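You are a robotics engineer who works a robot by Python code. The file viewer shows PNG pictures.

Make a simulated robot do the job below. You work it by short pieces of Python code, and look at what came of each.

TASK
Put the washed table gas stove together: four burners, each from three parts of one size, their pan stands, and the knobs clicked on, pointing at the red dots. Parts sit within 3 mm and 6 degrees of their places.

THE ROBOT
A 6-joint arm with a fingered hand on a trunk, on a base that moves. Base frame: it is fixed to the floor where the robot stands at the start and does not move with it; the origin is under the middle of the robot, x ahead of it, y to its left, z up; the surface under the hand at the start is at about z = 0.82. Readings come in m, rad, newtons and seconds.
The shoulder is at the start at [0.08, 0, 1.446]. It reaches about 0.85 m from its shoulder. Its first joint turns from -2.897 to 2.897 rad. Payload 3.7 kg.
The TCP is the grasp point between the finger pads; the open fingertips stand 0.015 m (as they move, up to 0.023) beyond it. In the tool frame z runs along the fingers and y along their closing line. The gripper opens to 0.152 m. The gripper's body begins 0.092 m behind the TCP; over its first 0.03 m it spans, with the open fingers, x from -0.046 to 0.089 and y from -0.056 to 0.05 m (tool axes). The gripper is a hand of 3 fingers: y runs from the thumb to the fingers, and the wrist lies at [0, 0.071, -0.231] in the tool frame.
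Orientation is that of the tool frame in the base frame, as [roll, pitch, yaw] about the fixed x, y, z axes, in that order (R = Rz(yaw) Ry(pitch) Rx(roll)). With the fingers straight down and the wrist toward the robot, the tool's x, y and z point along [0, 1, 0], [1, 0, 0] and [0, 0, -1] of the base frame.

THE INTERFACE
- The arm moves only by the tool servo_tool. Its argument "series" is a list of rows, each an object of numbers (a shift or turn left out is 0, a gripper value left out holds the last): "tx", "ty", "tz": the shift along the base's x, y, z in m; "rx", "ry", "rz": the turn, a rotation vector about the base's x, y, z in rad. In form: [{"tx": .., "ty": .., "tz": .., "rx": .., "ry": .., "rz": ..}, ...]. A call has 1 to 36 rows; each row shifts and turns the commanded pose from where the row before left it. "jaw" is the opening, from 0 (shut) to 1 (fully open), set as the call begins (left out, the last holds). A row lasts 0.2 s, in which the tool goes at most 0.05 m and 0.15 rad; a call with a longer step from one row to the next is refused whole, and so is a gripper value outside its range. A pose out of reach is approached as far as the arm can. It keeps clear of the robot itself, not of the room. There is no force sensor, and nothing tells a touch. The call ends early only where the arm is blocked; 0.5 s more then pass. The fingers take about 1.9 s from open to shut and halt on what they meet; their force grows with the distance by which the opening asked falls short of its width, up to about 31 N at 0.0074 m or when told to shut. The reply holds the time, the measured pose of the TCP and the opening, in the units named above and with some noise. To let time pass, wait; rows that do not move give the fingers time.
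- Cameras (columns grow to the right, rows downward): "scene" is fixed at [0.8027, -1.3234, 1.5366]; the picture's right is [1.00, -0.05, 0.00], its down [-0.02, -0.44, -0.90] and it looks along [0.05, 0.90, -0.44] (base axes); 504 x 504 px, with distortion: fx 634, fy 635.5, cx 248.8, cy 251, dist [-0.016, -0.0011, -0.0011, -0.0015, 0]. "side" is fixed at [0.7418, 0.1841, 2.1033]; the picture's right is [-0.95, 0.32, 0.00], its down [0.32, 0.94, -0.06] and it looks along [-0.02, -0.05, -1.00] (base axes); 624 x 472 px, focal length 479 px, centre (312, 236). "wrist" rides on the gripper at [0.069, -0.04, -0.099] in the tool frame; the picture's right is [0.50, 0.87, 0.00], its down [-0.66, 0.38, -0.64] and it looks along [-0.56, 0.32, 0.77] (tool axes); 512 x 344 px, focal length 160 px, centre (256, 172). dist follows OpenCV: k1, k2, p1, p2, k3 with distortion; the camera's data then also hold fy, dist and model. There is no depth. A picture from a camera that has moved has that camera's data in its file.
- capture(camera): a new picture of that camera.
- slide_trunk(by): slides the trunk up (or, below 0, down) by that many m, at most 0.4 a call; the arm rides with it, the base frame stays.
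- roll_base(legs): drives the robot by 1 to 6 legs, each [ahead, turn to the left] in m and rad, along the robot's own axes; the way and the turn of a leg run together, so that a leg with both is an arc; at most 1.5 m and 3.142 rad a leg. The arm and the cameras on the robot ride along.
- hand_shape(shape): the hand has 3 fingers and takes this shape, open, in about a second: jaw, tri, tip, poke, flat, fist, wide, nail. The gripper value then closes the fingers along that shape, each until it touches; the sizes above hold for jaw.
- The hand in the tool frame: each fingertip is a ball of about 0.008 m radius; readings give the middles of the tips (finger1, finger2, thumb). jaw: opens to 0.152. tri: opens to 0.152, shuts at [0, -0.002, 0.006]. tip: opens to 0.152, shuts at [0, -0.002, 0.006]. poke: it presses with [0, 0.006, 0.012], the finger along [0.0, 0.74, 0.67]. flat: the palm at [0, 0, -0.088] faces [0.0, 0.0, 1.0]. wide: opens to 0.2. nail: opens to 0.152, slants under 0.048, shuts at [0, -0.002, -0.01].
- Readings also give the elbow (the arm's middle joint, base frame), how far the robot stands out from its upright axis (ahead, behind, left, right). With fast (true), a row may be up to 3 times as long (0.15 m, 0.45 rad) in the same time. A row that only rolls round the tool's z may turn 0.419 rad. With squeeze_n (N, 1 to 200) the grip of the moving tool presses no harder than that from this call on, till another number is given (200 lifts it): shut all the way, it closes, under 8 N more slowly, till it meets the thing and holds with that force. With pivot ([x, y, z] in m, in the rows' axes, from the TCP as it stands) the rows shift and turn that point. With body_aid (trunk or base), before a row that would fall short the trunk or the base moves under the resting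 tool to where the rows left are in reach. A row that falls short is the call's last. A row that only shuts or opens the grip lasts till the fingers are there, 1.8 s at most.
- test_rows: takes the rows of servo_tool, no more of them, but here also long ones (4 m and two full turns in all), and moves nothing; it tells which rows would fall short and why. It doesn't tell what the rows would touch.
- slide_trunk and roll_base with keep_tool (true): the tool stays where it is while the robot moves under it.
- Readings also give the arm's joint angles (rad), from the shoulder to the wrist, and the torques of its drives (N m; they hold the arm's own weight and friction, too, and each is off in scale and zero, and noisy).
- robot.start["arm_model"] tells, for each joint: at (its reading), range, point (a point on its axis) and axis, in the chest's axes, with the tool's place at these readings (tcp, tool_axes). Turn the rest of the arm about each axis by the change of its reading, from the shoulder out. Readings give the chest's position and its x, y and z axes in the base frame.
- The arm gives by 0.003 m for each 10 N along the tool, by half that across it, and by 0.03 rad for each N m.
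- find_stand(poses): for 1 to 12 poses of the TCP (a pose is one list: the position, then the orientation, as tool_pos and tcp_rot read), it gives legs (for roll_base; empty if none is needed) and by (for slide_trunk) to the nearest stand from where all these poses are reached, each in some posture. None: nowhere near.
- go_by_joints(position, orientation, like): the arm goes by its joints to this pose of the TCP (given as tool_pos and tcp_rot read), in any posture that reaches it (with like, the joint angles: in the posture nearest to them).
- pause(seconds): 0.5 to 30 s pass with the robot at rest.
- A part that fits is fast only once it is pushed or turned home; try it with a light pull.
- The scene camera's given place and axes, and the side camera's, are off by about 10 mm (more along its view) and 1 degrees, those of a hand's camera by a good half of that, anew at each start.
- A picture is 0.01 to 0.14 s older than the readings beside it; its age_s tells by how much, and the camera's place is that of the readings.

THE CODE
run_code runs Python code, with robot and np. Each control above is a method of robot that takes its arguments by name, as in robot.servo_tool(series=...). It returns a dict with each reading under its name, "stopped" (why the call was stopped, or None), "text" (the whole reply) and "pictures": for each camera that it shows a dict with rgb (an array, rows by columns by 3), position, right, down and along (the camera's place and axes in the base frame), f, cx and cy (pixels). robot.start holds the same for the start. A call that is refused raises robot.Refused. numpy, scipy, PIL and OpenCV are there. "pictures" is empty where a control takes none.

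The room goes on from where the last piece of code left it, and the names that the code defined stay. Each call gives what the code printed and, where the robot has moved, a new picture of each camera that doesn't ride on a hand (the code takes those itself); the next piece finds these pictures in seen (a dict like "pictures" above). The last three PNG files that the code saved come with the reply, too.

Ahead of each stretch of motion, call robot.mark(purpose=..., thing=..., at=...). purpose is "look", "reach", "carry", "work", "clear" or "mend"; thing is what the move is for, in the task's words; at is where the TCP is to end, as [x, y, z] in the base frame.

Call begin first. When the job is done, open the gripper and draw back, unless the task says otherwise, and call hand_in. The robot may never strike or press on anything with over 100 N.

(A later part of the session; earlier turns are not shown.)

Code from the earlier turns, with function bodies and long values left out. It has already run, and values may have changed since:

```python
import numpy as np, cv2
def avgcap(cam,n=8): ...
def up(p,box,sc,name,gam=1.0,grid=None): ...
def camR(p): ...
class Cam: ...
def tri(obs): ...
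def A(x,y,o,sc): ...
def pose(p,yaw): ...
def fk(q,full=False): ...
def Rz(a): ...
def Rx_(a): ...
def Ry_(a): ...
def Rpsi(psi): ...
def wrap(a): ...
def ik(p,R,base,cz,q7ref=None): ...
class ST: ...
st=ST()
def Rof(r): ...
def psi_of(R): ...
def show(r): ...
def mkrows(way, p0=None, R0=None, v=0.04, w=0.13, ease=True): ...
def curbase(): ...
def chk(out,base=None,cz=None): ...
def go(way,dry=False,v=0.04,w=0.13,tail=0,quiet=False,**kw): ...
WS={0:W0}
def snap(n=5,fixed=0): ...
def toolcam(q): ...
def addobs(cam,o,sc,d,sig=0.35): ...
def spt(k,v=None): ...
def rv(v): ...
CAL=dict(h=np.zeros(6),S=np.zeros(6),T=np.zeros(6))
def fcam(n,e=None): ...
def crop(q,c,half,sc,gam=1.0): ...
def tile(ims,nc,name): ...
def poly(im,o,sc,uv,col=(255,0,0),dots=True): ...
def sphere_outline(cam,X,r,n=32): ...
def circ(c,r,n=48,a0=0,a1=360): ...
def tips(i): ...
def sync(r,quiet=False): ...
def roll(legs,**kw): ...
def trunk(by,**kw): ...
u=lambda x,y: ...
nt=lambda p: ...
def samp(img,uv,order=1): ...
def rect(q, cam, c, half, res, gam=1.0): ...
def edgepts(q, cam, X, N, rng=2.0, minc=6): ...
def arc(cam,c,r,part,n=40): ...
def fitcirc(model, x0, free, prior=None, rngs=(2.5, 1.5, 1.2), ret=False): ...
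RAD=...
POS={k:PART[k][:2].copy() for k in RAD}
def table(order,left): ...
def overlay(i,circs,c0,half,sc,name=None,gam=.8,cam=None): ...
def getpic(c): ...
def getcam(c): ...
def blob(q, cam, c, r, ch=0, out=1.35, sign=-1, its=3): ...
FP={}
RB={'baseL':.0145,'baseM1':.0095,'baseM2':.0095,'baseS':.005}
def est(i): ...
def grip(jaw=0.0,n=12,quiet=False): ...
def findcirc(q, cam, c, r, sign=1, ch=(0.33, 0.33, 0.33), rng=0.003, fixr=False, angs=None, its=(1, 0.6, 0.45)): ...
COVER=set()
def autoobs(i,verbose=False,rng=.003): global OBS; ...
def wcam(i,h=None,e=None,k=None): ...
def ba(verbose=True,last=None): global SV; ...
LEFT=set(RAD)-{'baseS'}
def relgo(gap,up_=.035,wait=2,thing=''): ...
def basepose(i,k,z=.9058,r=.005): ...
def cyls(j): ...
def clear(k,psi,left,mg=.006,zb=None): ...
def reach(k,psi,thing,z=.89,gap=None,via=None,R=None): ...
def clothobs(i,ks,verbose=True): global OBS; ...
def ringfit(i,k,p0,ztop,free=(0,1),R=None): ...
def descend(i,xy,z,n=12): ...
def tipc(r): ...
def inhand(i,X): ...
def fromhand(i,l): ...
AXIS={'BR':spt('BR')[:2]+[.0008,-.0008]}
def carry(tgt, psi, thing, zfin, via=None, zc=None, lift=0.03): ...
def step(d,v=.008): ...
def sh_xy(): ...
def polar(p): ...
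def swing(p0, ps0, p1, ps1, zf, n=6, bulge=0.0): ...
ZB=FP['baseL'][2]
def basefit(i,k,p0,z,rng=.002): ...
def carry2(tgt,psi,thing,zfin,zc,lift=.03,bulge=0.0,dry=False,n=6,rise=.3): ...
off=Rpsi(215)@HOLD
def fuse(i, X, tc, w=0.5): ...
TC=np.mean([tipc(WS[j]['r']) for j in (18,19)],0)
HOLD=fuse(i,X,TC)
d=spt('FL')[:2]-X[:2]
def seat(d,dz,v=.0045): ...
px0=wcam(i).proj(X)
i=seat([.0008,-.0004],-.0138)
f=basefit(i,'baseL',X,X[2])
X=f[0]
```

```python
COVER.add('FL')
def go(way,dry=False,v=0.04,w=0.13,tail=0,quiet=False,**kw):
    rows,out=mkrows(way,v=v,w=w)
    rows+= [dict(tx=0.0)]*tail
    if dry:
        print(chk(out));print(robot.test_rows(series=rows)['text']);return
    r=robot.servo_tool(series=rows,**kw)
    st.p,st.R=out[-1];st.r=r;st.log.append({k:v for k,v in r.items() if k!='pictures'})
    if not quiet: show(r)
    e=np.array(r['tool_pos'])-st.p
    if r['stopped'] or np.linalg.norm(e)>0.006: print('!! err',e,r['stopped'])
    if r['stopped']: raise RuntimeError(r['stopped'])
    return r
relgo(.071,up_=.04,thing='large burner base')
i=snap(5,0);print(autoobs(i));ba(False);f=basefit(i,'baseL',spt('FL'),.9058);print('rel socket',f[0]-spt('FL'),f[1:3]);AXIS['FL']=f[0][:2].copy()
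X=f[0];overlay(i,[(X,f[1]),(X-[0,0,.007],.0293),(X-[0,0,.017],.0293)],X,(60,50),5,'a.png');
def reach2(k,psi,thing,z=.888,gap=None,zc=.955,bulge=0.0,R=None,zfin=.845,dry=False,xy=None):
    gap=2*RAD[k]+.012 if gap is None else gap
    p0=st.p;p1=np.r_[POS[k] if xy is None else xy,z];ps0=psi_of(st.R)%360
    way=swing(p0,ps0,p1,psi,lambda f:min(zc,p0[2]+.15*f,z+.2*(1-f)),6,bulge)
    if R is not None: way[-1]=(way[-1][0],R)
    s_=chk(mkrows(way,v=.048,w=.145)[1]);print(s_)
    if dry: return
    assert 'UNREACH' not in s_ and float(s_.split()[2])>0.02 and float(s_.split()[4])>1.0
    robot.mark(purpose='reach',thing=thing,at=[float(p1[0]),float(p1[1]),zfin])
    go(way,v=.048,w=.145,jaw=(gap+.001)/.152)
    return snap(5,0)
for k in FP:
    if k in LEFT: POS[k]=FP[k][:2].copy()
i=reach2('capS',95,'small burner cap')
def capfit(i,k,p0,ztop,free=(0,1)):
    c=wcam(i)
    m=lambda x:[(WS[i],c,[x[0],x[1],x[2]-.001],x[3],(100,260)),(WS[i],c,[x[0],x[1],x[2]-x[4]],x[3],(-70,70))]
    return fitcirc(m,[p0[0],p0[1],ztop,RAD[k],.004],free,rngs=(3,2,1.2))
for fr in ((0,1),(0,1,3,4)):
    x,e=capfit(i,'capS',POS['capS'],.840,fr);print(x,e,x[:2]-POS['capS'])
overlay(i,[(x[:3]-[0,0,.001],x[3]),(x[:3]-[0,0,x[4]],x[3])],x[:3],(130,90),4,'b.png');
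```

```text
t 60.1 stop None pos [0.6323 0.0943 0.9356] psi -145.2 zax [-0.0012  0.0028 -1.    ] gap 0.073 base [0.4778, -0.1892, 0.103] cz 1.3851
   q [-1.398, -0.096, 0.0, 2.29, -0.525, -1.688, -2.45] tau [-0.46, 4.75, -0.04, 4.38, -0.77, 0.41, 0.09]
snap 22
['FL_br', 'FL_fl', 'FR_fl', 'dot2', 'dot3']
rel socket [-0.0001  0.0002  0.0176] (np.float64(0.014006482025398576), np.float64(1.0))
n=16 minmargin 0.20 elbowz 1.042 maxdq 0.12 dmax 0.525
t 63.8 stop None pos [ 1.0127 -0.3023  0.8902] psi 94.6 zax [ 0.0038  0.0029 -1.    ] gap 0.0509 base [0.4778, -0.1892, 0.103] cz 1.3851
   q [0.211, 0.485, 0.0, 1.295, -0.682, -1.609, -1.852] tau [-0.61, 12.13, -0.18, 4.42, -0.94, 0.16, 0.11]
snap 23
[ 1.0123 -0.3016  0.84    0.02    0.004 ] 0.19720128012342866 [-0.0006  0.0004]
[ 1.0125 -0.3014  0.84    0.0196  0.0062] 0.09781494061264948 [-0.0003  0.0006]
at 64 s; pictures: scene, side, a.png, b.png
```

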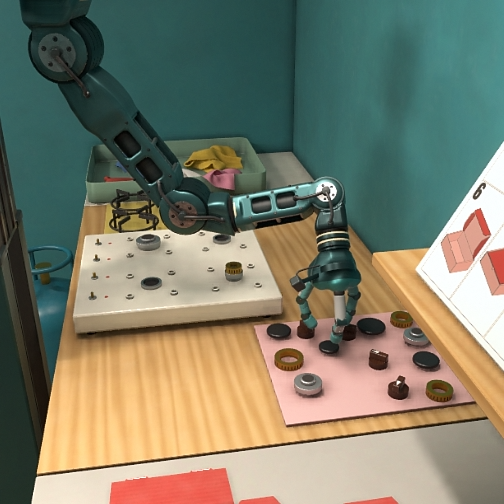

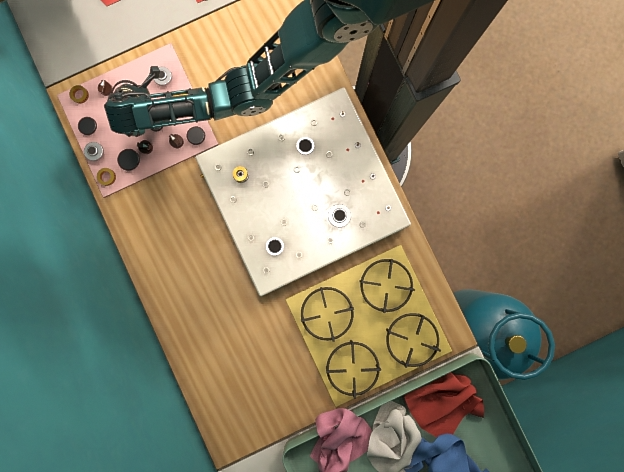

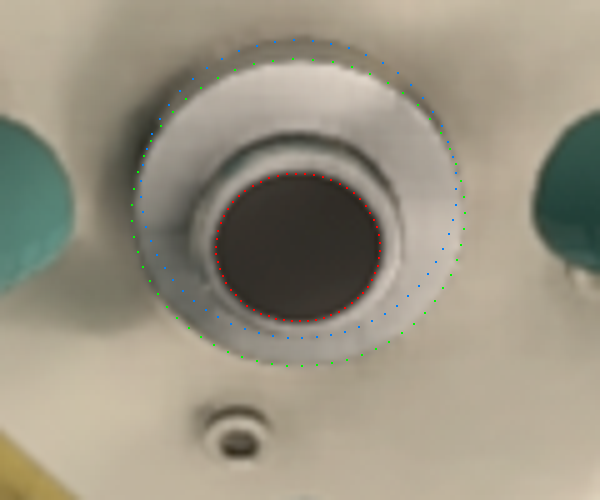

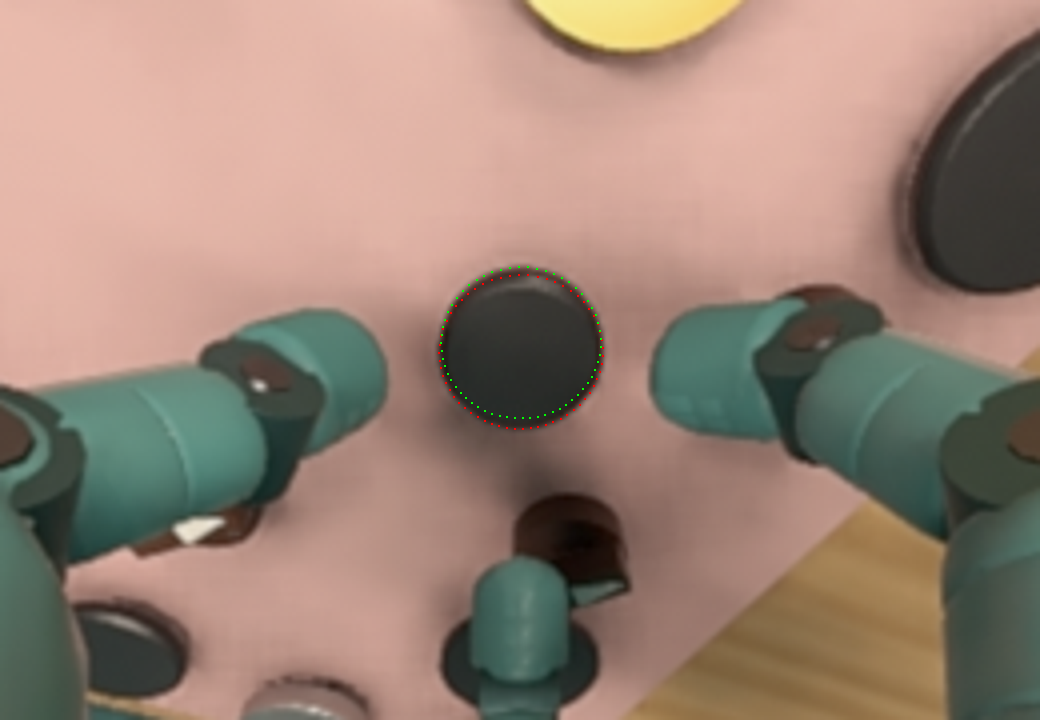

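```python
RAD['capS']=.0196;RAD['capM1']=RAD['capM2']=.0246;RAD['capL']=.0293
def capfit(i,k,p0,ztop,free=(0,1)):
    c=wcam(i)
    m=lambda x:[(WS[i],c,[x[0],x[1],x[2]-.001],x[3],(100,260)),(WS[i],c,[x[0],x[1],x[2]-x[4]],x[3],(-50,50))]
    return fitcirc(m,[p0[0],p0[1],ztop,RAD[k],.006],free,rngs=(3,2,1.2))
i=descend(i,x[:2],.8428,10)
x,e=capfit(i,'capS',est(i),.840);HOLD=inhand(i,x[:3]);print(x,e,HOLD,tipc(st.r))
overlay(i,[(x[:3]-[0,0,.001],x[3]),(x[:3]-[0,0,x[4]],x[3])],x[:3],(70,55),6,'a.png');
Q=avgcap('scene',3);im,o=crop(Q,fcam('S').proj(x[:3]),35,10,.7)
for X in tips(i): poly(im,o,10,sphere_outline(fcam('S'),X,.008))
im.save('b.png')
```

```text
t 65.3 stop None pos [ 1.0133 -0.3014  0.8446] psi 95.0 zax [ 0.0041 -0.0012 -1.    ] gap 0.0509 base [0.4778, -0.1892, 0.103] cz 1.3845
   q [0.209, 0.483, 0.0, 1.126, -0.688, -1.473, -1.74] tau [0.14, 10.46, -0.62, 3.72, -0.63, 0.01, 0.01]
tips [[0.0243, 0.0142, 0.0067], [-0.0226, 0.013, 0.0067], [-0.0009, -0.0254, 0.0069]] gap 0.0321
snap 24
[ 1.0133 -0.3004  0.84    0.0196  0.006 ] 0.10081778556596788 [0.0001 0.0012 0.0051] [0.0012 0.0011 0.0266]
at 66 s; pictures: scene, side, a.png, b.png
```

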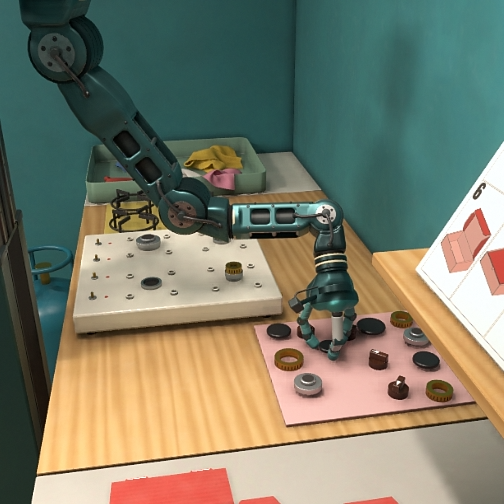

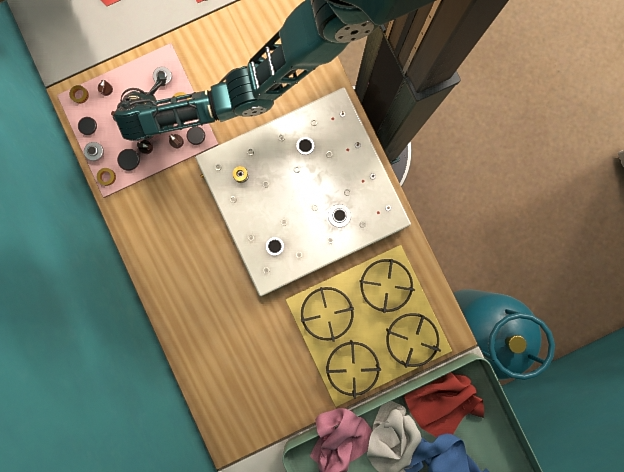

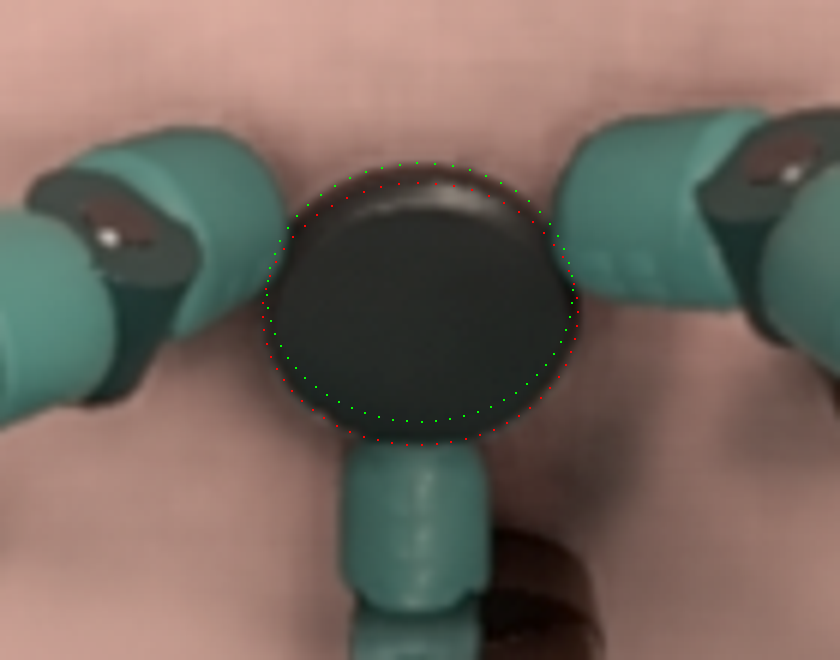

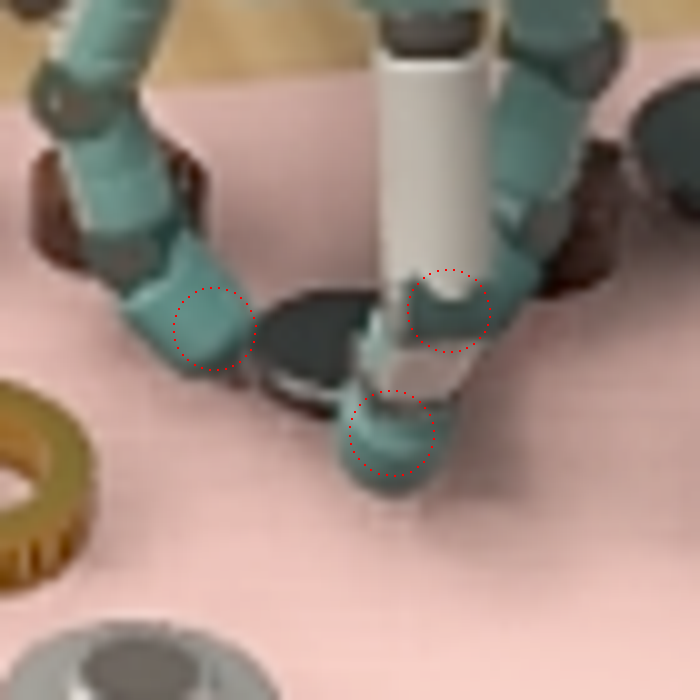

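```python
robot.mark(purpose='carry',thing='small burner cap',at=[*map(float,AXIS['BRr'][:2]),0.922])
px0=wcam(i).proj(x[:3])
go([(st.p+[0,0,.008],None),(st.p+[0,0,.027],None)],v=[.008,.02]);i=snap(5,0)
X=fromhand(i,HOLD);x,e=capfit(i,'capS',X,X[2]);print(x,e,wcam(i).proj(x[:3])-px0,tipc(st.r),st.r['fingertips'])
overlay(i,[(x[:3]-[0,0,.001],x[3]),(x[:3]-[0,0,x[4]],x[3])],x[:3],(70,55),6,'a.png');
Q=avgcap('scene',3);im,o=crop(Q,fcam('S').proj(x[:3]),35,10,.7)
for X in tips(i): poly(im,o,10,sphere_outline(fcam('S'),X,.008))
poly(im,o,10,fcam('S').proj(circ(x[:3],x[3])),(0,255,0))
im.save('b.png')
```

```text
t 67.2 stop None pos [ 1.0117 -0.3025  0.867 ] psi 95.0 zax [ 0.0021 -0.0014 -1.    ] gap 0.0346 base [0.4778, -0.1892, 0.103] cz 1.3846
   q [0.211, 0.475, 0.0, 1.23, -0.682, -1.55, -1.805] tau [0.66, 12.89, -0.16, 4.31, -0.94, 0.28, 0.05]
snap 25
[ 1.012  -0.3007  0.8619  0.0196  0.006 ] 0.21415042765743791 [0.3007 0.8374] [0.0003 0.0006 0.0256] [[0.023, 0.0125, 0.0064], [-0.0217, 0.0136, 0.0059], [0.0003, -0.025, 0.0056]]
at 67 s; pictures: scene, side, a.png, b.png
```

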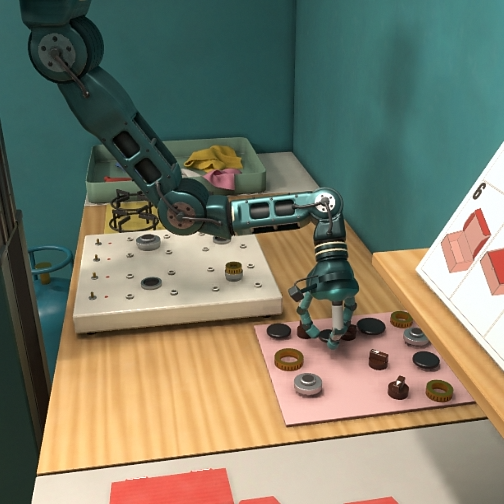

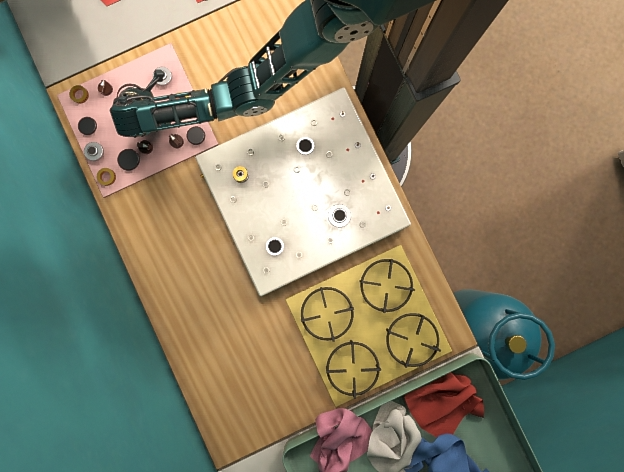

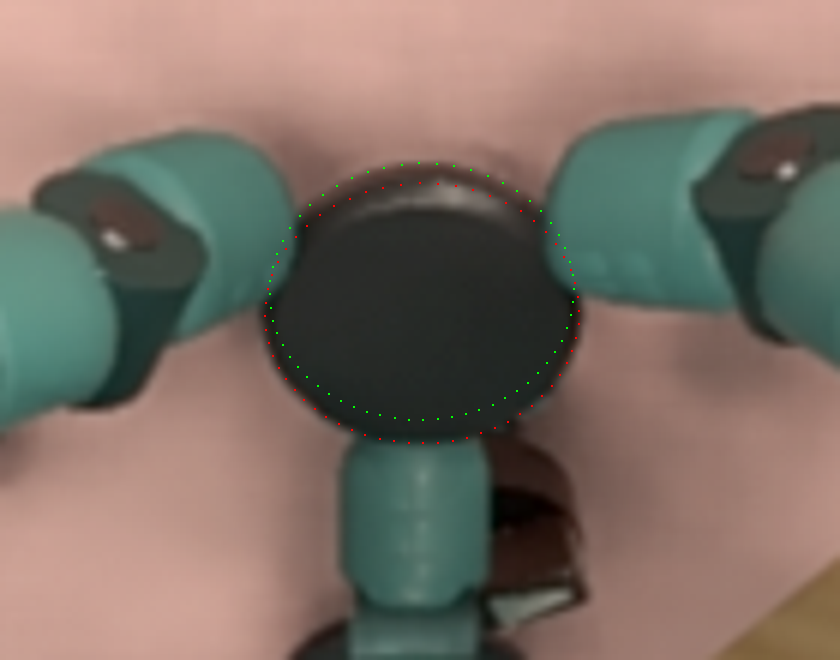

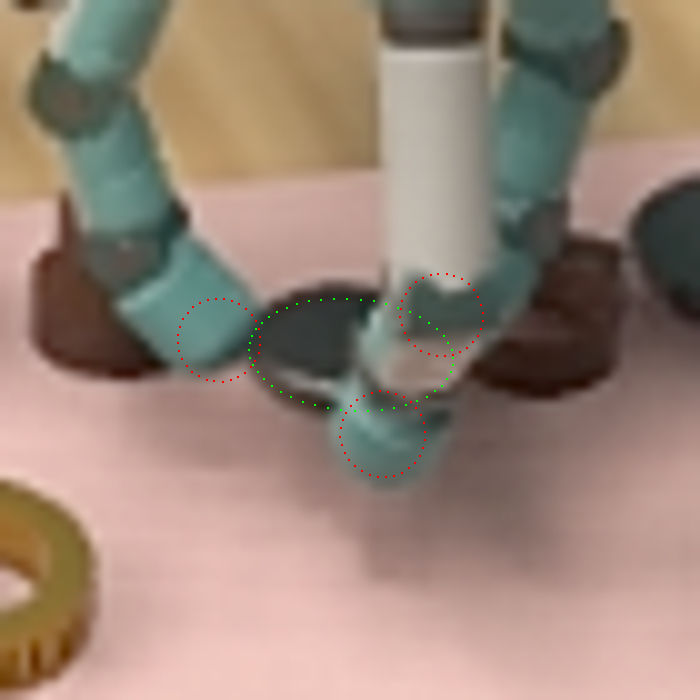

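```python
TC=tipc(st.r);print(inhand(i,x[:3]),fuse(i,x[:3],TC));HOLD=fuse(i,x[:3],TC);LEFT.discard('capS')
RT=AXIS['BRr'][:2]+[0,.0002];off=Rpsi(155)@HOLD
i=carry2(np.r_[RT-off[:2],.936],155,'small burner cap',.922,.955,lift=.015,rise=.25)
X=fromhand(i,HOLD);x,e=capfit(i,'capS',X,X[2]);print(X,x,e,'corr',RT-x[:2],tipc(st.r))
R0=np.r_[RT,.9113]
overlay(i,[(x[:3]-[0,0,.001],x[3]),(x[:3]-[0,0,x[4]],x[3]),(R0,.018),(R0-[0,0,.013],.018),(R0,.010)],x[:3]-[0,0,.01],(60,55),7,'a.png');
```

```text
[-0.0005  0.0018  0.0051] [0.0001 0.0015 0.0042]
n=11 minmargin 0.20 elbowz 1.042 maxdq 0.19 dmax 0.535
t 69.8 stop None pos [ 0.8395 -0.0842  0.9367] psi 155.0 zax [ 0.0018  0.0025 -1.    ] gap 0.0347 base [0.4778, -0.1892, 0.103] cz 1.3846
   q [-0.424, -0.049, 0.0, 2.241, -0.56, -1.717, -2.402] tau [0.26, 5.28, -0.06, 4.27, -0.58, 0.49, 0.01]
snap 26
['BL_fr', 'BR_bl', 'BR_br', 'BR_fl', 'BR_fr', 'FR', 'FR_br', 'FR_fl', 'dot1']
pose corr [-0.5308 -1.0228 -0.4048 -0.5448  0.7223  0.6662] est-cmd [0.0018 0.0007 0.0003]
[ 0.8376 -0.0847  0.9321] [ 0.8376 -0.0847  0.9321  0.0196  0.006 ] 0.3385852654050253 corr [-0.0018 -0.0007] [0.0003 0.0006 0.0256]
at 70 s; pictures: scene, side, a.png
```

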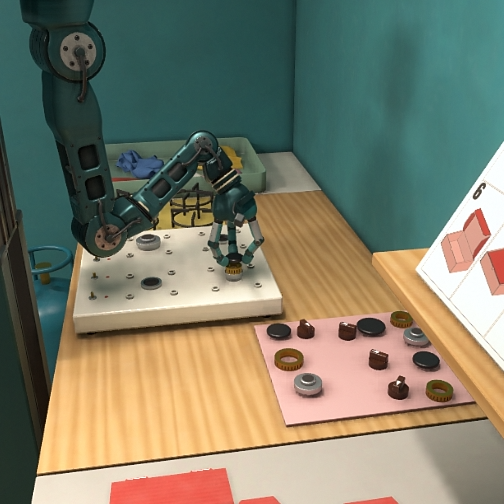

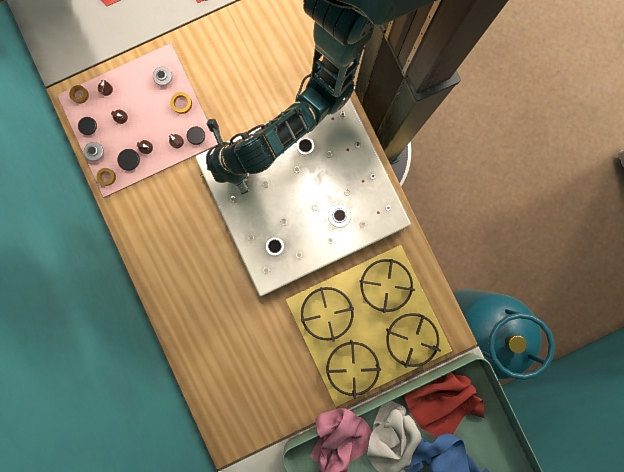

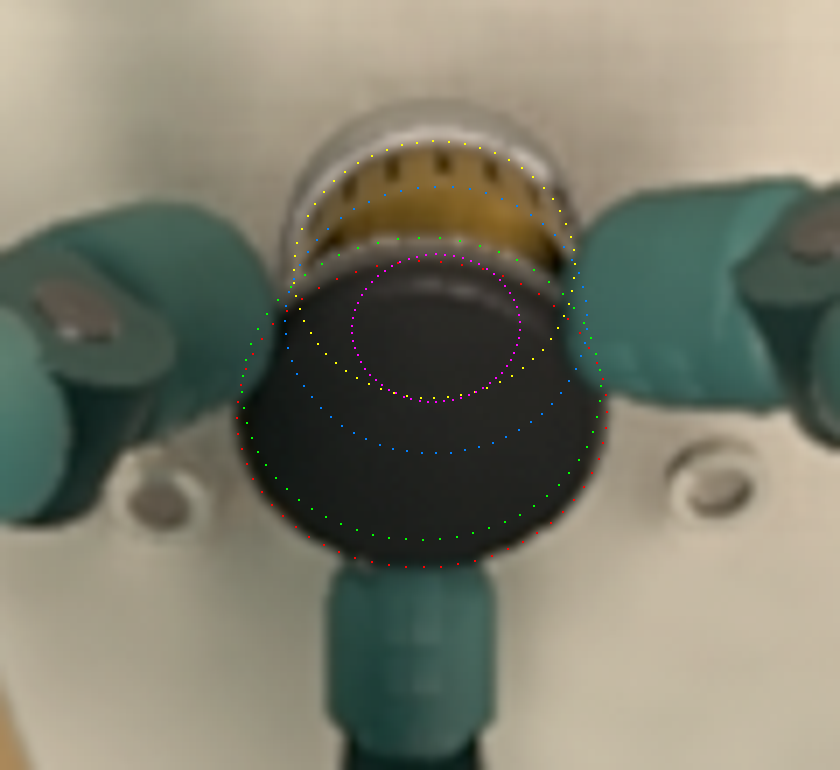

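```python
i=step([-.0009,-.0004,-.005])
X=fromhand(i,HOLD);x,e=capfit(i,'capS',X,X[2]);d=RT-x[:2];print(x,e,'corr',d)
if np.linalg.norm(d)<.002:
    px0=wcam(i).proj(x[:3])
    i=seat(d*.7,.9170-x[2])
    X=fromhand(i,HOLD);x,e=capfit(i,'capS',X,X[2]);print(x,e,'corr',RT-x[:2],'px',wcam(i).proj(x[:3])-px0)
    overlay(i,[(x[:3]-[0,0,.001],x[3]),(x[:3]-[0,0,x[4]],x[3]),(R0-[0,0,.013],.018)],x[:3]-[0,0,.01],(60,55),6,'a.png');
```

```text
t 70.5 stop None pos [ 0.8366 -0.0869  0.9317] psi 154.9 zax [ 0.0027  0.0043 -1.    ] gap 0.0347 base [0.4778, -0.1892, 0.103] cz 1.3846
   q [-0.426, -0.061, 0.0, 2.236, -0.559, -1.703, -2.388] tau [-0.02, 4.74, -0.2, 4.46, -0.8, 0.67, 0.06]
snap 27
pose corr [0.206  0.6673 0.175  0.0462 1.0062 0.6482] est [ 0.8368 -0.0862  0.9319]
[ 0.8356 -0.0859  0.9277  0.0196  0.006 ] 0.36574949791667344 corr [0.0002 0.0006]
t 71.7 stop None pos [ 0.8356 -0.0862  0.9214] psi 154.9 zax [ 0.0027  0.0043 -1.    ] gap 0.0347 base [0.4778, -0.1892, 0.103] cz 1.3846
   q [-0.428, -0.079, 0.0, 2.208, -0.559, -1.667, -2.363] tau [0.51, 4.39, 0.06, 4.08, -0.59, 0.52, 0.05]
snap 28
est [ 0.8358 -0.0861  0.9213] est-cmd [-0.0006 -0.0002  0.001 ] tips [0.0003 0.0006 0.0256]
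[ 0.8345 -0.0851  0.9171  0.0196  0.006 ] 0.13054799983101928 corr [ 0.0013 -0.0003] px [0.1087 0.7875]
at 72 s; pictures: scene, side, a.png
```

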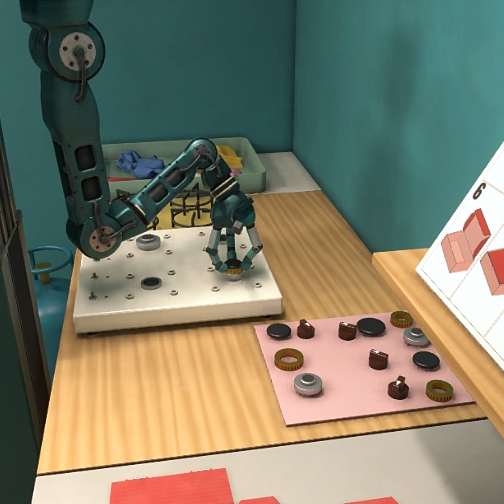

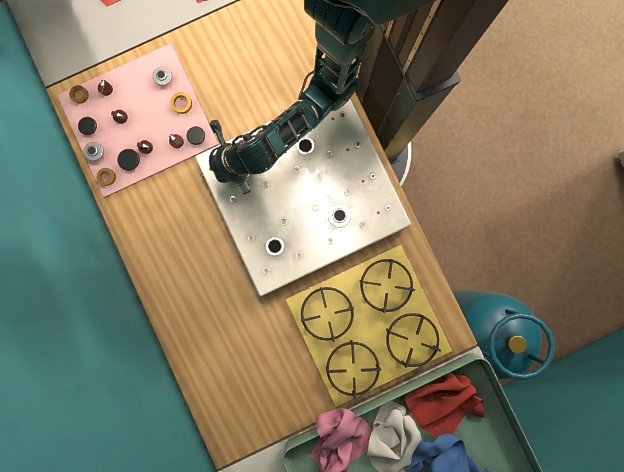

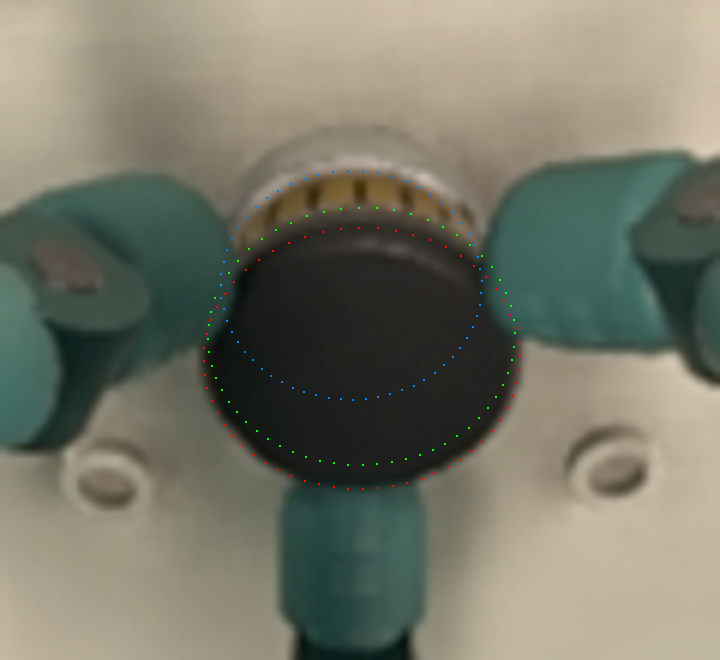

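```python
relgo(.052,up_=.035,thing='small burner cap')
i=snap(5,0);autoobs(i);ba(False)
x,e=capfit(i,'capS',RT,.9175);print(x,e,'rel socket',x[:2]-spt('BR')[:2])
overlay(i,[(x[:3]-[0,0,.001],x[3]),(x[:3]-[0,0,x[4]],x[3])],x[:3]-[0,0,.01],(40,40),6,'a.png');ic=i;xc=x
i=reach2('ringL',138,'large burner ring')
for fr in ((0,1,5),(0,1,3,4,5)):
    x,e=ringfit(i,'ringL',POS['ringL'],.8415,fr);print(x,e,x[:2]-POS['ringL'])
overlay(i,[(x[:3],x[3]),(x[:3]-[0,0,x[4]],x[3]),(x[:3],x[5])],x[:3],(110,70),4,'b.png')
def sceneview(b,name,Q=None,half=22,sc=14):
    Q=avgcap('scene',4) if Q is None else Q;c=fcam('S');P=spt(b);R=RAD[{'BR':'capS','FL':'capL'}.get(b,'capM1')]
    im,o=crop(Q,c.proj(P+[0,0,.012]),half,sc,.7)
    poly(im,o,sc,c.proj(arc(c,np.r_[P[:2],.9165],R,'far',16)[0]));poly(im,o,sc,c.proj(arc(c,np.r_[P[:2],.9115],R,'near',16)[0]));poly(im,o,sc,c.proj(arc(c,np.r_[P[:2],.8885],R,'near',16)[0]),(0,255,0))
    if name: im.save(name)
    return im
sceneview('BR','c.png');
```

```text
t 74.1 stop None pos [ 0.8344 -0.0859  0.9549] psi 154.9 zax [ 0.0036  0.0039 -1.    ] gap 0.0521 base [0.4778, -0.1892, 0.103] cz 1.3846
   q [-0.433, -0.028, 0.0, 2.304, -0.574, -1.792, -2.438] tau [0.4, 5.63, -0.26, 3.43, -0.67, 0.45, -0.01]
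snap 29
[ 0.8346 -0.0852  0.9175  0.0196  0.006 ] 0.4641705550176744 rel socket [-0.0007 -0.0003]
n=8 minmargin 0.24 elbowz 1.043 maxdq 0.15 dmax 0.431
t 76.3 stop None pos [ 0.9294 -0.3353  0.8894] psi 138.1 zax [-0.0052 -0.0034 -1.    ] gap 0.0663 base [0.4778, -0.1892, 0.103] cz 1.3846
   q [0.417, 0.143, 0.0, 1.822, -0.274, -1.321, -2.749] tau [-0.01, 8.06, -0.08, 5.18, -0.68, 0.69, 0.02]
snap 30
[ 0.9297 -0.3357  0.8415  0.027   0.014   0.0189] 0.20412474778453643 [-0.0013  0.0008]
[ 0.9297 -0.3356  0.8415  0.0274  0.013   0.0189] 0.10020397609051686 [-0.0013  0.0008]
at 76 s; pictures: scene, side, a.png, b.png, c.png
```

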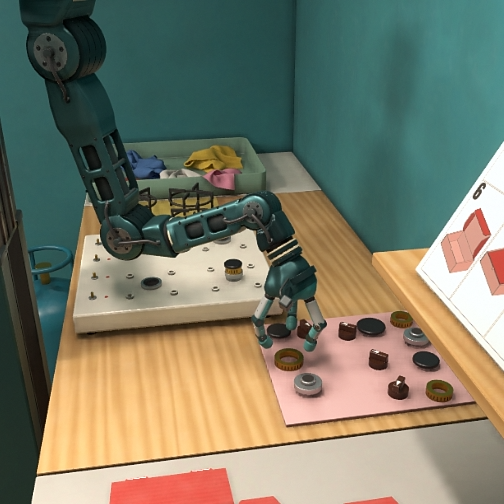

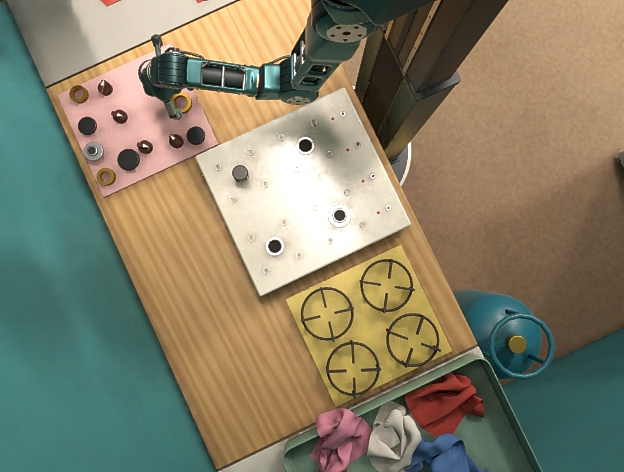

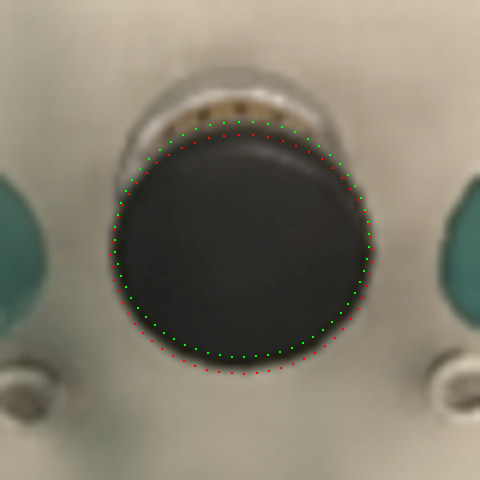

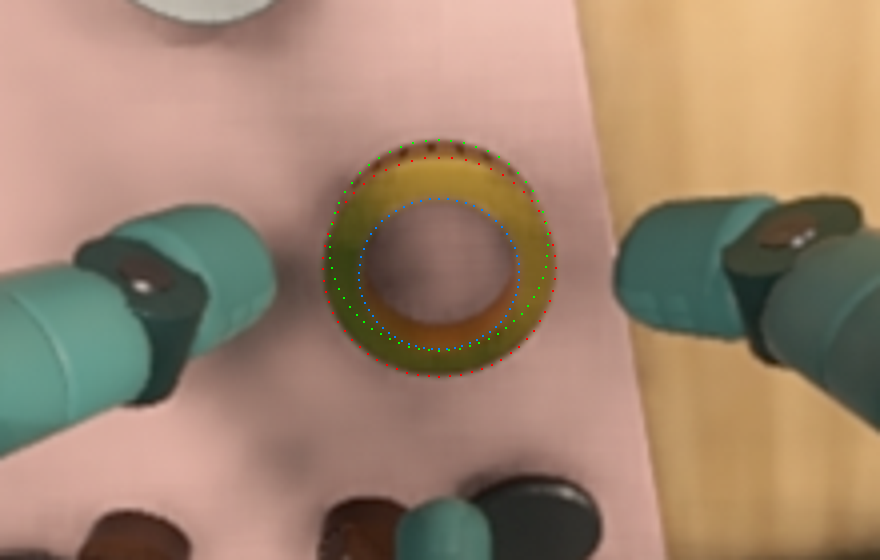

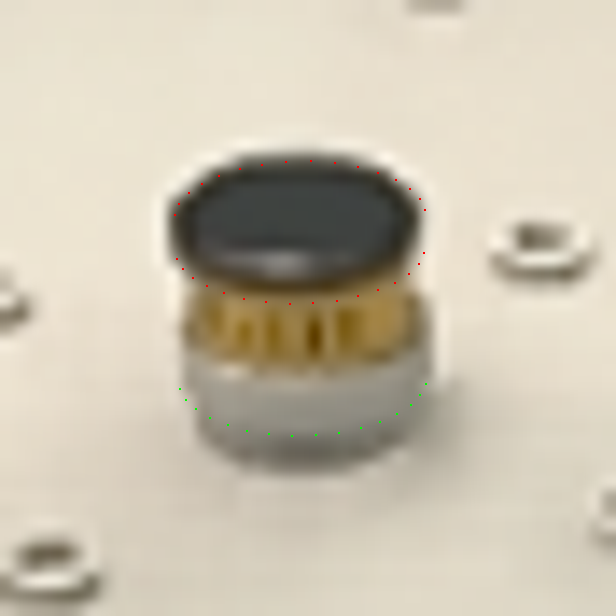

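```python
RAD['ringL']=.0273
def ringfit(i,k,p0,ztop,free=(0,1),R=None):
    c=wcam(i);R=RAD[k] if R is None else R
    m=lambda x:[(WS[i],c,[x[0],x[1],x[2]],x[3],(100,260)),(WS[i],c,[x[0],x[1],x[2]-x[4]],x[3],(-45,45)),(WS[i],c,[x[0],x[1],x[2]],x[5],(-80,80))]
    return fitcirc(m,[p0[0],p0[1],ztop,R,.013,R-.0083],free,rngs=(2.5,1.6,1.2))
i=descend(i,x[:2],.8450,12)
x,e=ringfit(i,'ringL',est(i),.8412);TC=tipc(st.r);print(x,e,inhand(i,x[:3]),TC);HOLD=fuse(i,x[:3],TC);print(HOLD);LEFT.discard('ringL')
ims=[overlay(i,[(x[:3],x[3]),(x[:3]-[0,0,x[4]],x[3]),(x[:3],x[5])],x[:3],(65,60),4.5)]
off=Rpsi(215)@HOLD
i=carry2(np.r_[AXIS['FL']-off[:2],.931],215,'large burner ring',.915,.96)
X=fromhand(i,HOLD);x,e=ringfit(i,'ringL',X,X[2]);TC=(TC+tipc(st.r))/2;print(X,x,e,TC,'corr',AXIS['FL']-x[:2])
B0=np.r_[AXIS['FL'],.9058]
ims.append(overlay(i,[(x[:3],x[3]),(x[:3]-[0,0,x[4]],x[3]),(x[:3],x[5]),(B0,.0143),(B0-[0,0,.007],.0293)],x[:3]-[0,0,.01],(65,60),4.5));tile(ims,2,'a.png')
```

```text
t 77.3 stop None pos [ 0.9307 -0.3365  0.844 ] psi 138.1 zax [-0.003  -0.0027 -1.    ] gap 0.0663 base [0.4778, -0.1892, 0.103] cz 1.3847
   q [0.421, 0.124, 0.0, 1.669, -0.288, -1.155, -2.702] tau [0.49, 8.43, -0.37, 4.37, -0.45, 0.53, -0.01]
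tips [[0.029, 0.0168, 0.0053], [-0.0284, 0.0163, 0.0062], [0.0004, -0.0311, 0.0062]] gap 0.0487
snap 31
[ 0.9297 -0.3352  0.8412  0.0273  0.013   0.019 ] 0.4013384608238303 [-0.0004  0.0017  0.0023] [0.0004 0.0014 0.0325]
[-0.      0.0014  0.0017]
n=17 minmargin 0.24 elbowz 1.042 maxdq 0.16 dmax 0.460
t 82.4 stop None pos [0.6337 0.0964 0.933 ] psi -145.1 zax [-0.0005 -0.0003 -1.    ] gap 0.0484 base [0.4778, -0.1892, 0.103] cz 1.3846
   q [-1.388, -0.089, 0.0, 2.271, -0.52, -1.676, -2.454] tau [0.3, 4.61, -0.25, 5.0, -0.68, 0.61, 0.06]
snap 32
['FL_bl', 'FL_br', 'FR_fl', 'dot1', 'dot2', 'dot3']
pose corr [ 0.5332  0.1765 -0.015   0.2156 -0.234  -0.5113] est-cmd [-0.0007  0.0022  0.002 ]
[0.633  0.0957 0.9313] [0.6325 0.0963 0.9313 0.0273 0.013  0.019 ] 0.2086649602411168 [0.0004 0.0014 0.0325] corr [ 0.0012 -0.0027]
at 82 s; pictures: scene, side, a.png
```

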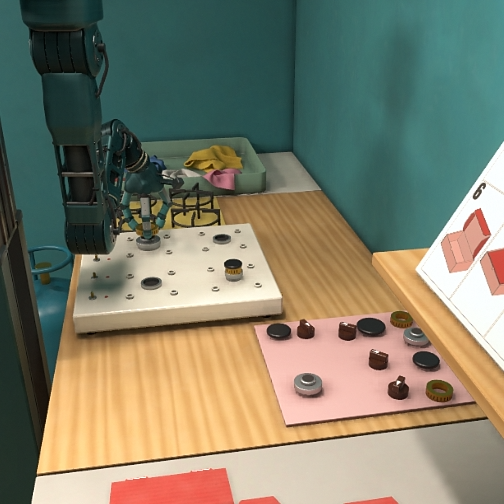

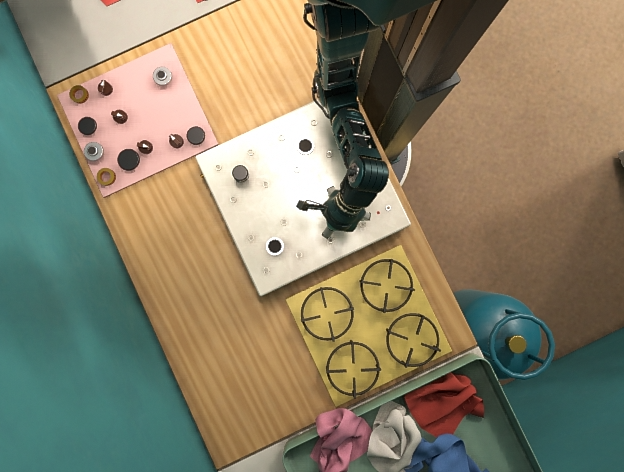

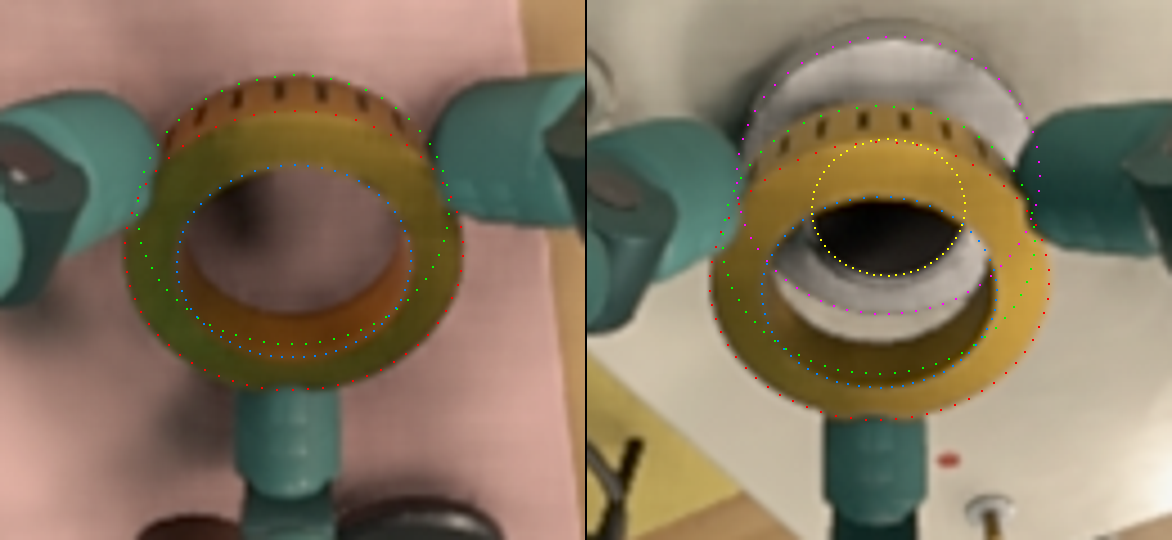

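```python
HOLD=fuse(i,x[:3],TC,.3)
def meas(i,k):
    X=fromhand(i,HOLD)
    if k[:4]=='base': return basefit(i,k,X,X[2])[0]
    if k[:4]=='ring': return ringfit(i,k,X,X[2])[0][:3]
    return capfit(i,k,X,X[2])[0][:3]
def showpart(i,k,X,name=None,sc=4.5,half=(65,60)):
    R=RAD[k];cs_=[(X,RB[k]),(X-[0,0,.007],R),(X-[0,0,.017],R)] if k[:4]=='base' else [(X,R),(X-[0,0,.013],R),(X,R-.0083)] if k[:4]=='ring' else [(X-[0,0,.001],R),(X-[0,0,.006],R)]
    return overlay(i,cs_,X-[0,0,.008],half,sc,name)
def place(i,k,axis,ztop,entry,relax=(0,0)):
    # ztop: height of the part's top when seated; entry: how far above that the fit begins
    X=meas(i,k);d=axis-X[:2];e=(est(i)-st.p)[:2]-relax;print('hover corr',d,'err',e,'above entry',X[2]-ztop-entry)
    i=step(np.r_[d+.65*e,ztop+entry+.003-X[2]])
    X=meas(i,k);d=axis-X[:2];print('near corr',d,'above entry',X[2]-ztop-entry,'err',(est(i)-st.p))
    if np.linalg.norm(d)>.0022: showpart(i,k,X,'a.png');print('NOT SEATED');return i,False
    px0=wcam(i).proj(X);t0=np.array(st.r['joint torques'])
    i=seat(d*.7,ztop-.0005-X[2]);X=meas(i,k)
    print('seated',X,'corr',axis-X[:2],'px',wcam(i).proj(X)-px0,'dtau',np.array(st.r['joint torques'])-t0);showpart(i,k,X,'a.png');return i,True
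i,ok=place(i,'ringL',AXIS['FL'],.9118,.007,relax=(.0005,.0004))
```

```text
hover corr [ 0.0009 -0.0026] err [-0.0012  0.0018] above entry 0.0129017861502937
t 83.2 stop None pos [0.6341 0.0928 0.9221] psi -145.1 zax [-0.0005 -0.0003 -1.    ] gap 0.0484 base [0.4778, -0.1892, 0.103] cz 1.3846
   q [-1.384, -0.113, 0.0, 2.251, -0.517, -1.637, -2.433] tau [-0.17, 4.66, -0.12, 4.42, -0.75, 0.59, 0.01]
snap 33
pose corr [ 0.2622 -0.1228  0.4579  0.2074 -0.1465 -0.6804] est [0.6344 0.0927 0.9226]
near corr [0.0008 0.0013] above entry 0.0024748346193407328 err [-0.0007 -0.0003  0.0015]
t 84.5 stop None pos [0.6349 0.0946 0.9124] psi -145.1 zax [ 0.0007  0.0017 -1.    ] gap 0.0486 base [0.4778, -0.1892, 0.103] cz 1.3847
   q [-1.384, -0.124, 0.0, 2.222, -0.517, -1.6, -2.412] tau [0.27, 4.05, -0.17, 3.66, -0.55, 0.3, -0.04]
snap 34
est [0.6345 0.0939 0.913 ] est-cmd [-0.0011  0.      0.0019] tips [0.0004 0.0014 0.0325]
seated [0.6331 0.0934 0.9117] corr [0.0006 0.0002] px [ 0.0616 -0.084 ] dtau [ 0.44 -0.61 -0.05 -0.76  0.2  -0.29 -0.05]
at 84 s; pictures: scene, side, a.png
```

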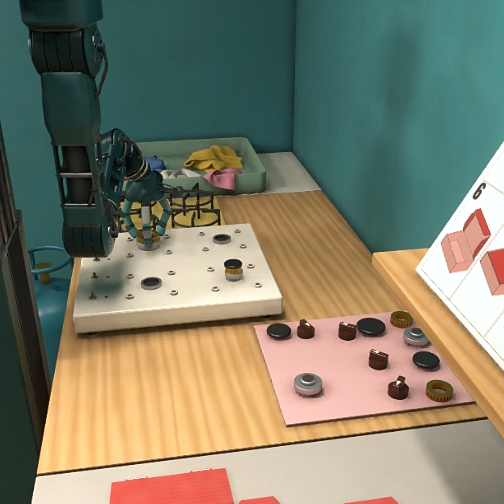

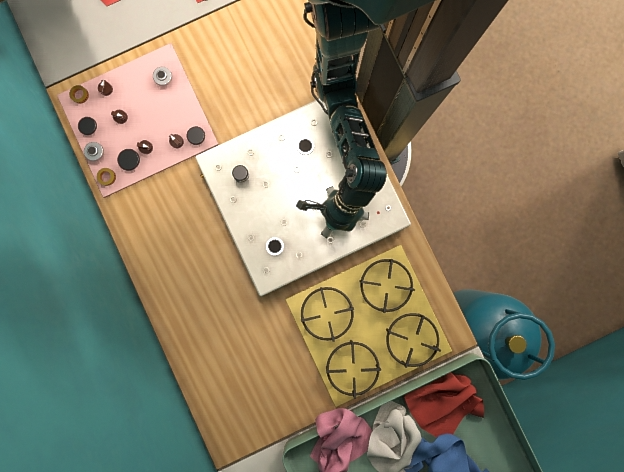

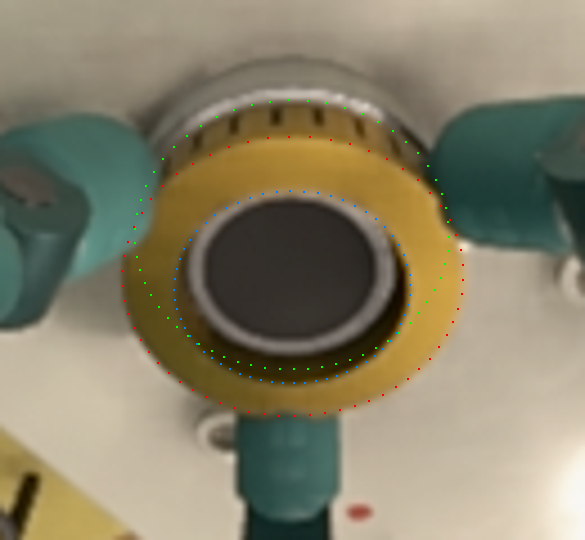

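```python
relgo(.068,up_=.035,thing='large burner ring')
i=snap(5,0);autoobs(i);ba(False)
def ringtop(i,k,p0):
    c=wcam(i);R=RAD[k]
    m=lambda x:[(WS[i],c,[x[0],x[1],.9118],R,(90,270)),(WS[i],c,[x[0],x[1],.9118-.013],R,(-50,50))]
    return fitcirc(m,p0[:2],(0,1),rngs=(2,1.2))[0]
AXIS['FLr']=ringtop(i,'ringL',AXIS['FL']);print(AXIS['FLr']-spt('FL')[:2]);showpart(i,'ringL',np.r_[AXIS['FLr'],.9118],'a.png',5,(50,50))
for k in FP:
    if k in LEFT: POS[k]=FP[k][:2].copy()
B,cz=curbase()
for psi in list(range(96,108,3))+list(range(148,168,3)):
    o=ik([*POS['capL'],.845],Rpsi(psi),B,cz);print(psi,round(clear('capL',psi,LEFT,.005)*1000),o and (round(o['d'],3),round(o['mar'],2)))
```

```text
t 87.0 stop None pos [0.6356 0.0937 0.9484] psi -145.1 zax [-0.0011  0.0005 -1.    ] gap 0.0691 base [0.4778, -0.1892, 0.103] cz 1.3846
   q [-1.384, -0.072, 0.0, 2.318, -0.524, -1.731, -2.489] tau [0.72, 4.7, -0.02, 3.71, -0.62, 0.55, 0.03]
snap 35
[-0.0008  0.0001]
96 -1 None
99 1 None
102 3 None
105 2 None
148 3 (np.float64(0.583), np.float64(0.56))
151 3 (np.float64(0.581), np.float64(0.48))
154 4 (np.float64(0.58), np.float64(0.41))
157 5 (np.float64(0.579), np.float64(0.33))
160 6 (np.float64(0.578), np.float64(0.25))
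163 7 (np.float64(0.577), np.float64(0.17))
166 9 (np.float64(0.576), np.float64(0.09))
at 87 s; pictures: scene, side, a.png
```

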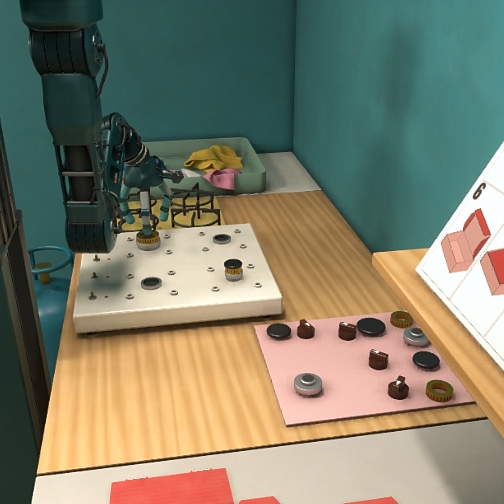

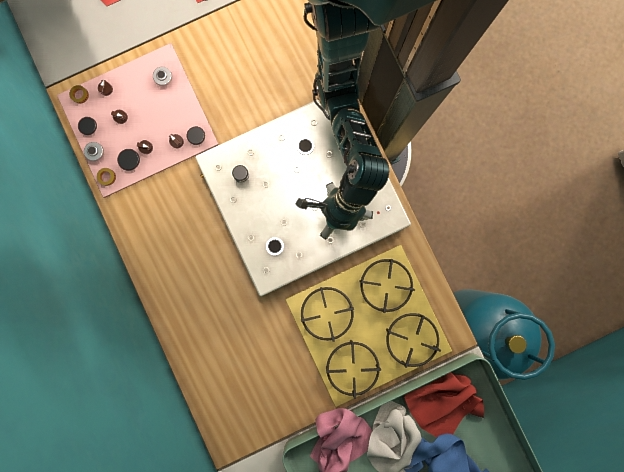

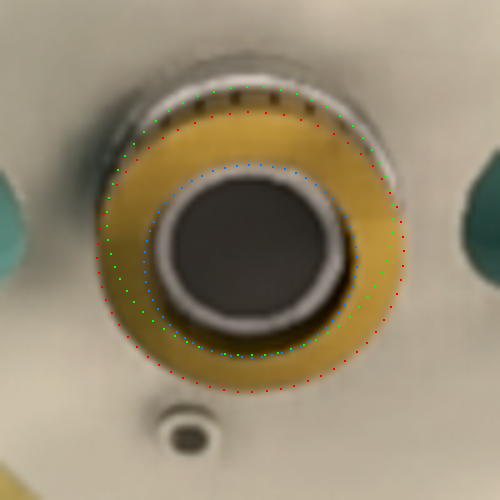

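```python
i=reach2('capL',160,'large burner cap',gap=.069)
for fr in ((0,1),(0,1,3)):
    x,e=capfit(i,'capL',POS['capL'],.840,fr);print(x,e,x[:2]-POS['capL'])
overlay(i,[(x[:3]-[0,0,.001],x[3]),(x[:3]-[0,0,x[4]],x[3])],x[:3]+[0,.02,0],(190,110),3,'a.png');print(est(i)-st.p)
```

```text
n=15 minmargin 0.20 elbowz 1.042 maxdq 0.15 dmax 0.556
t 90.6 stop None pos [ 1.1109 -0.2349  0.892 ] psi 160.2 zax [-0.0008  0.0024 -1.    ] gap 0.0689 base [0.4778, -0.1892, 0.103] cz 1.3846
   q [0.161, 0.614, 0.0, 1.072, -0.215, -1.021, -2.805] tau [-0.28, 13.96, -0.21, 4.98, -0.52, 0.59, 0.07]
snap 36
[ 1.1104 -0.2341  0.84    0.0293  0.006 ] 0.3006047553770578 [-0.0004  0.0003]
[ 1.1104 -0.2344  0.84    0.029   0.006 ] 0.09685496973307758 [-0.0004  0.0001]
[ 0.0001 -0.0005  0.004 ]
at 91 s; pictures: scene, side, a.png
```

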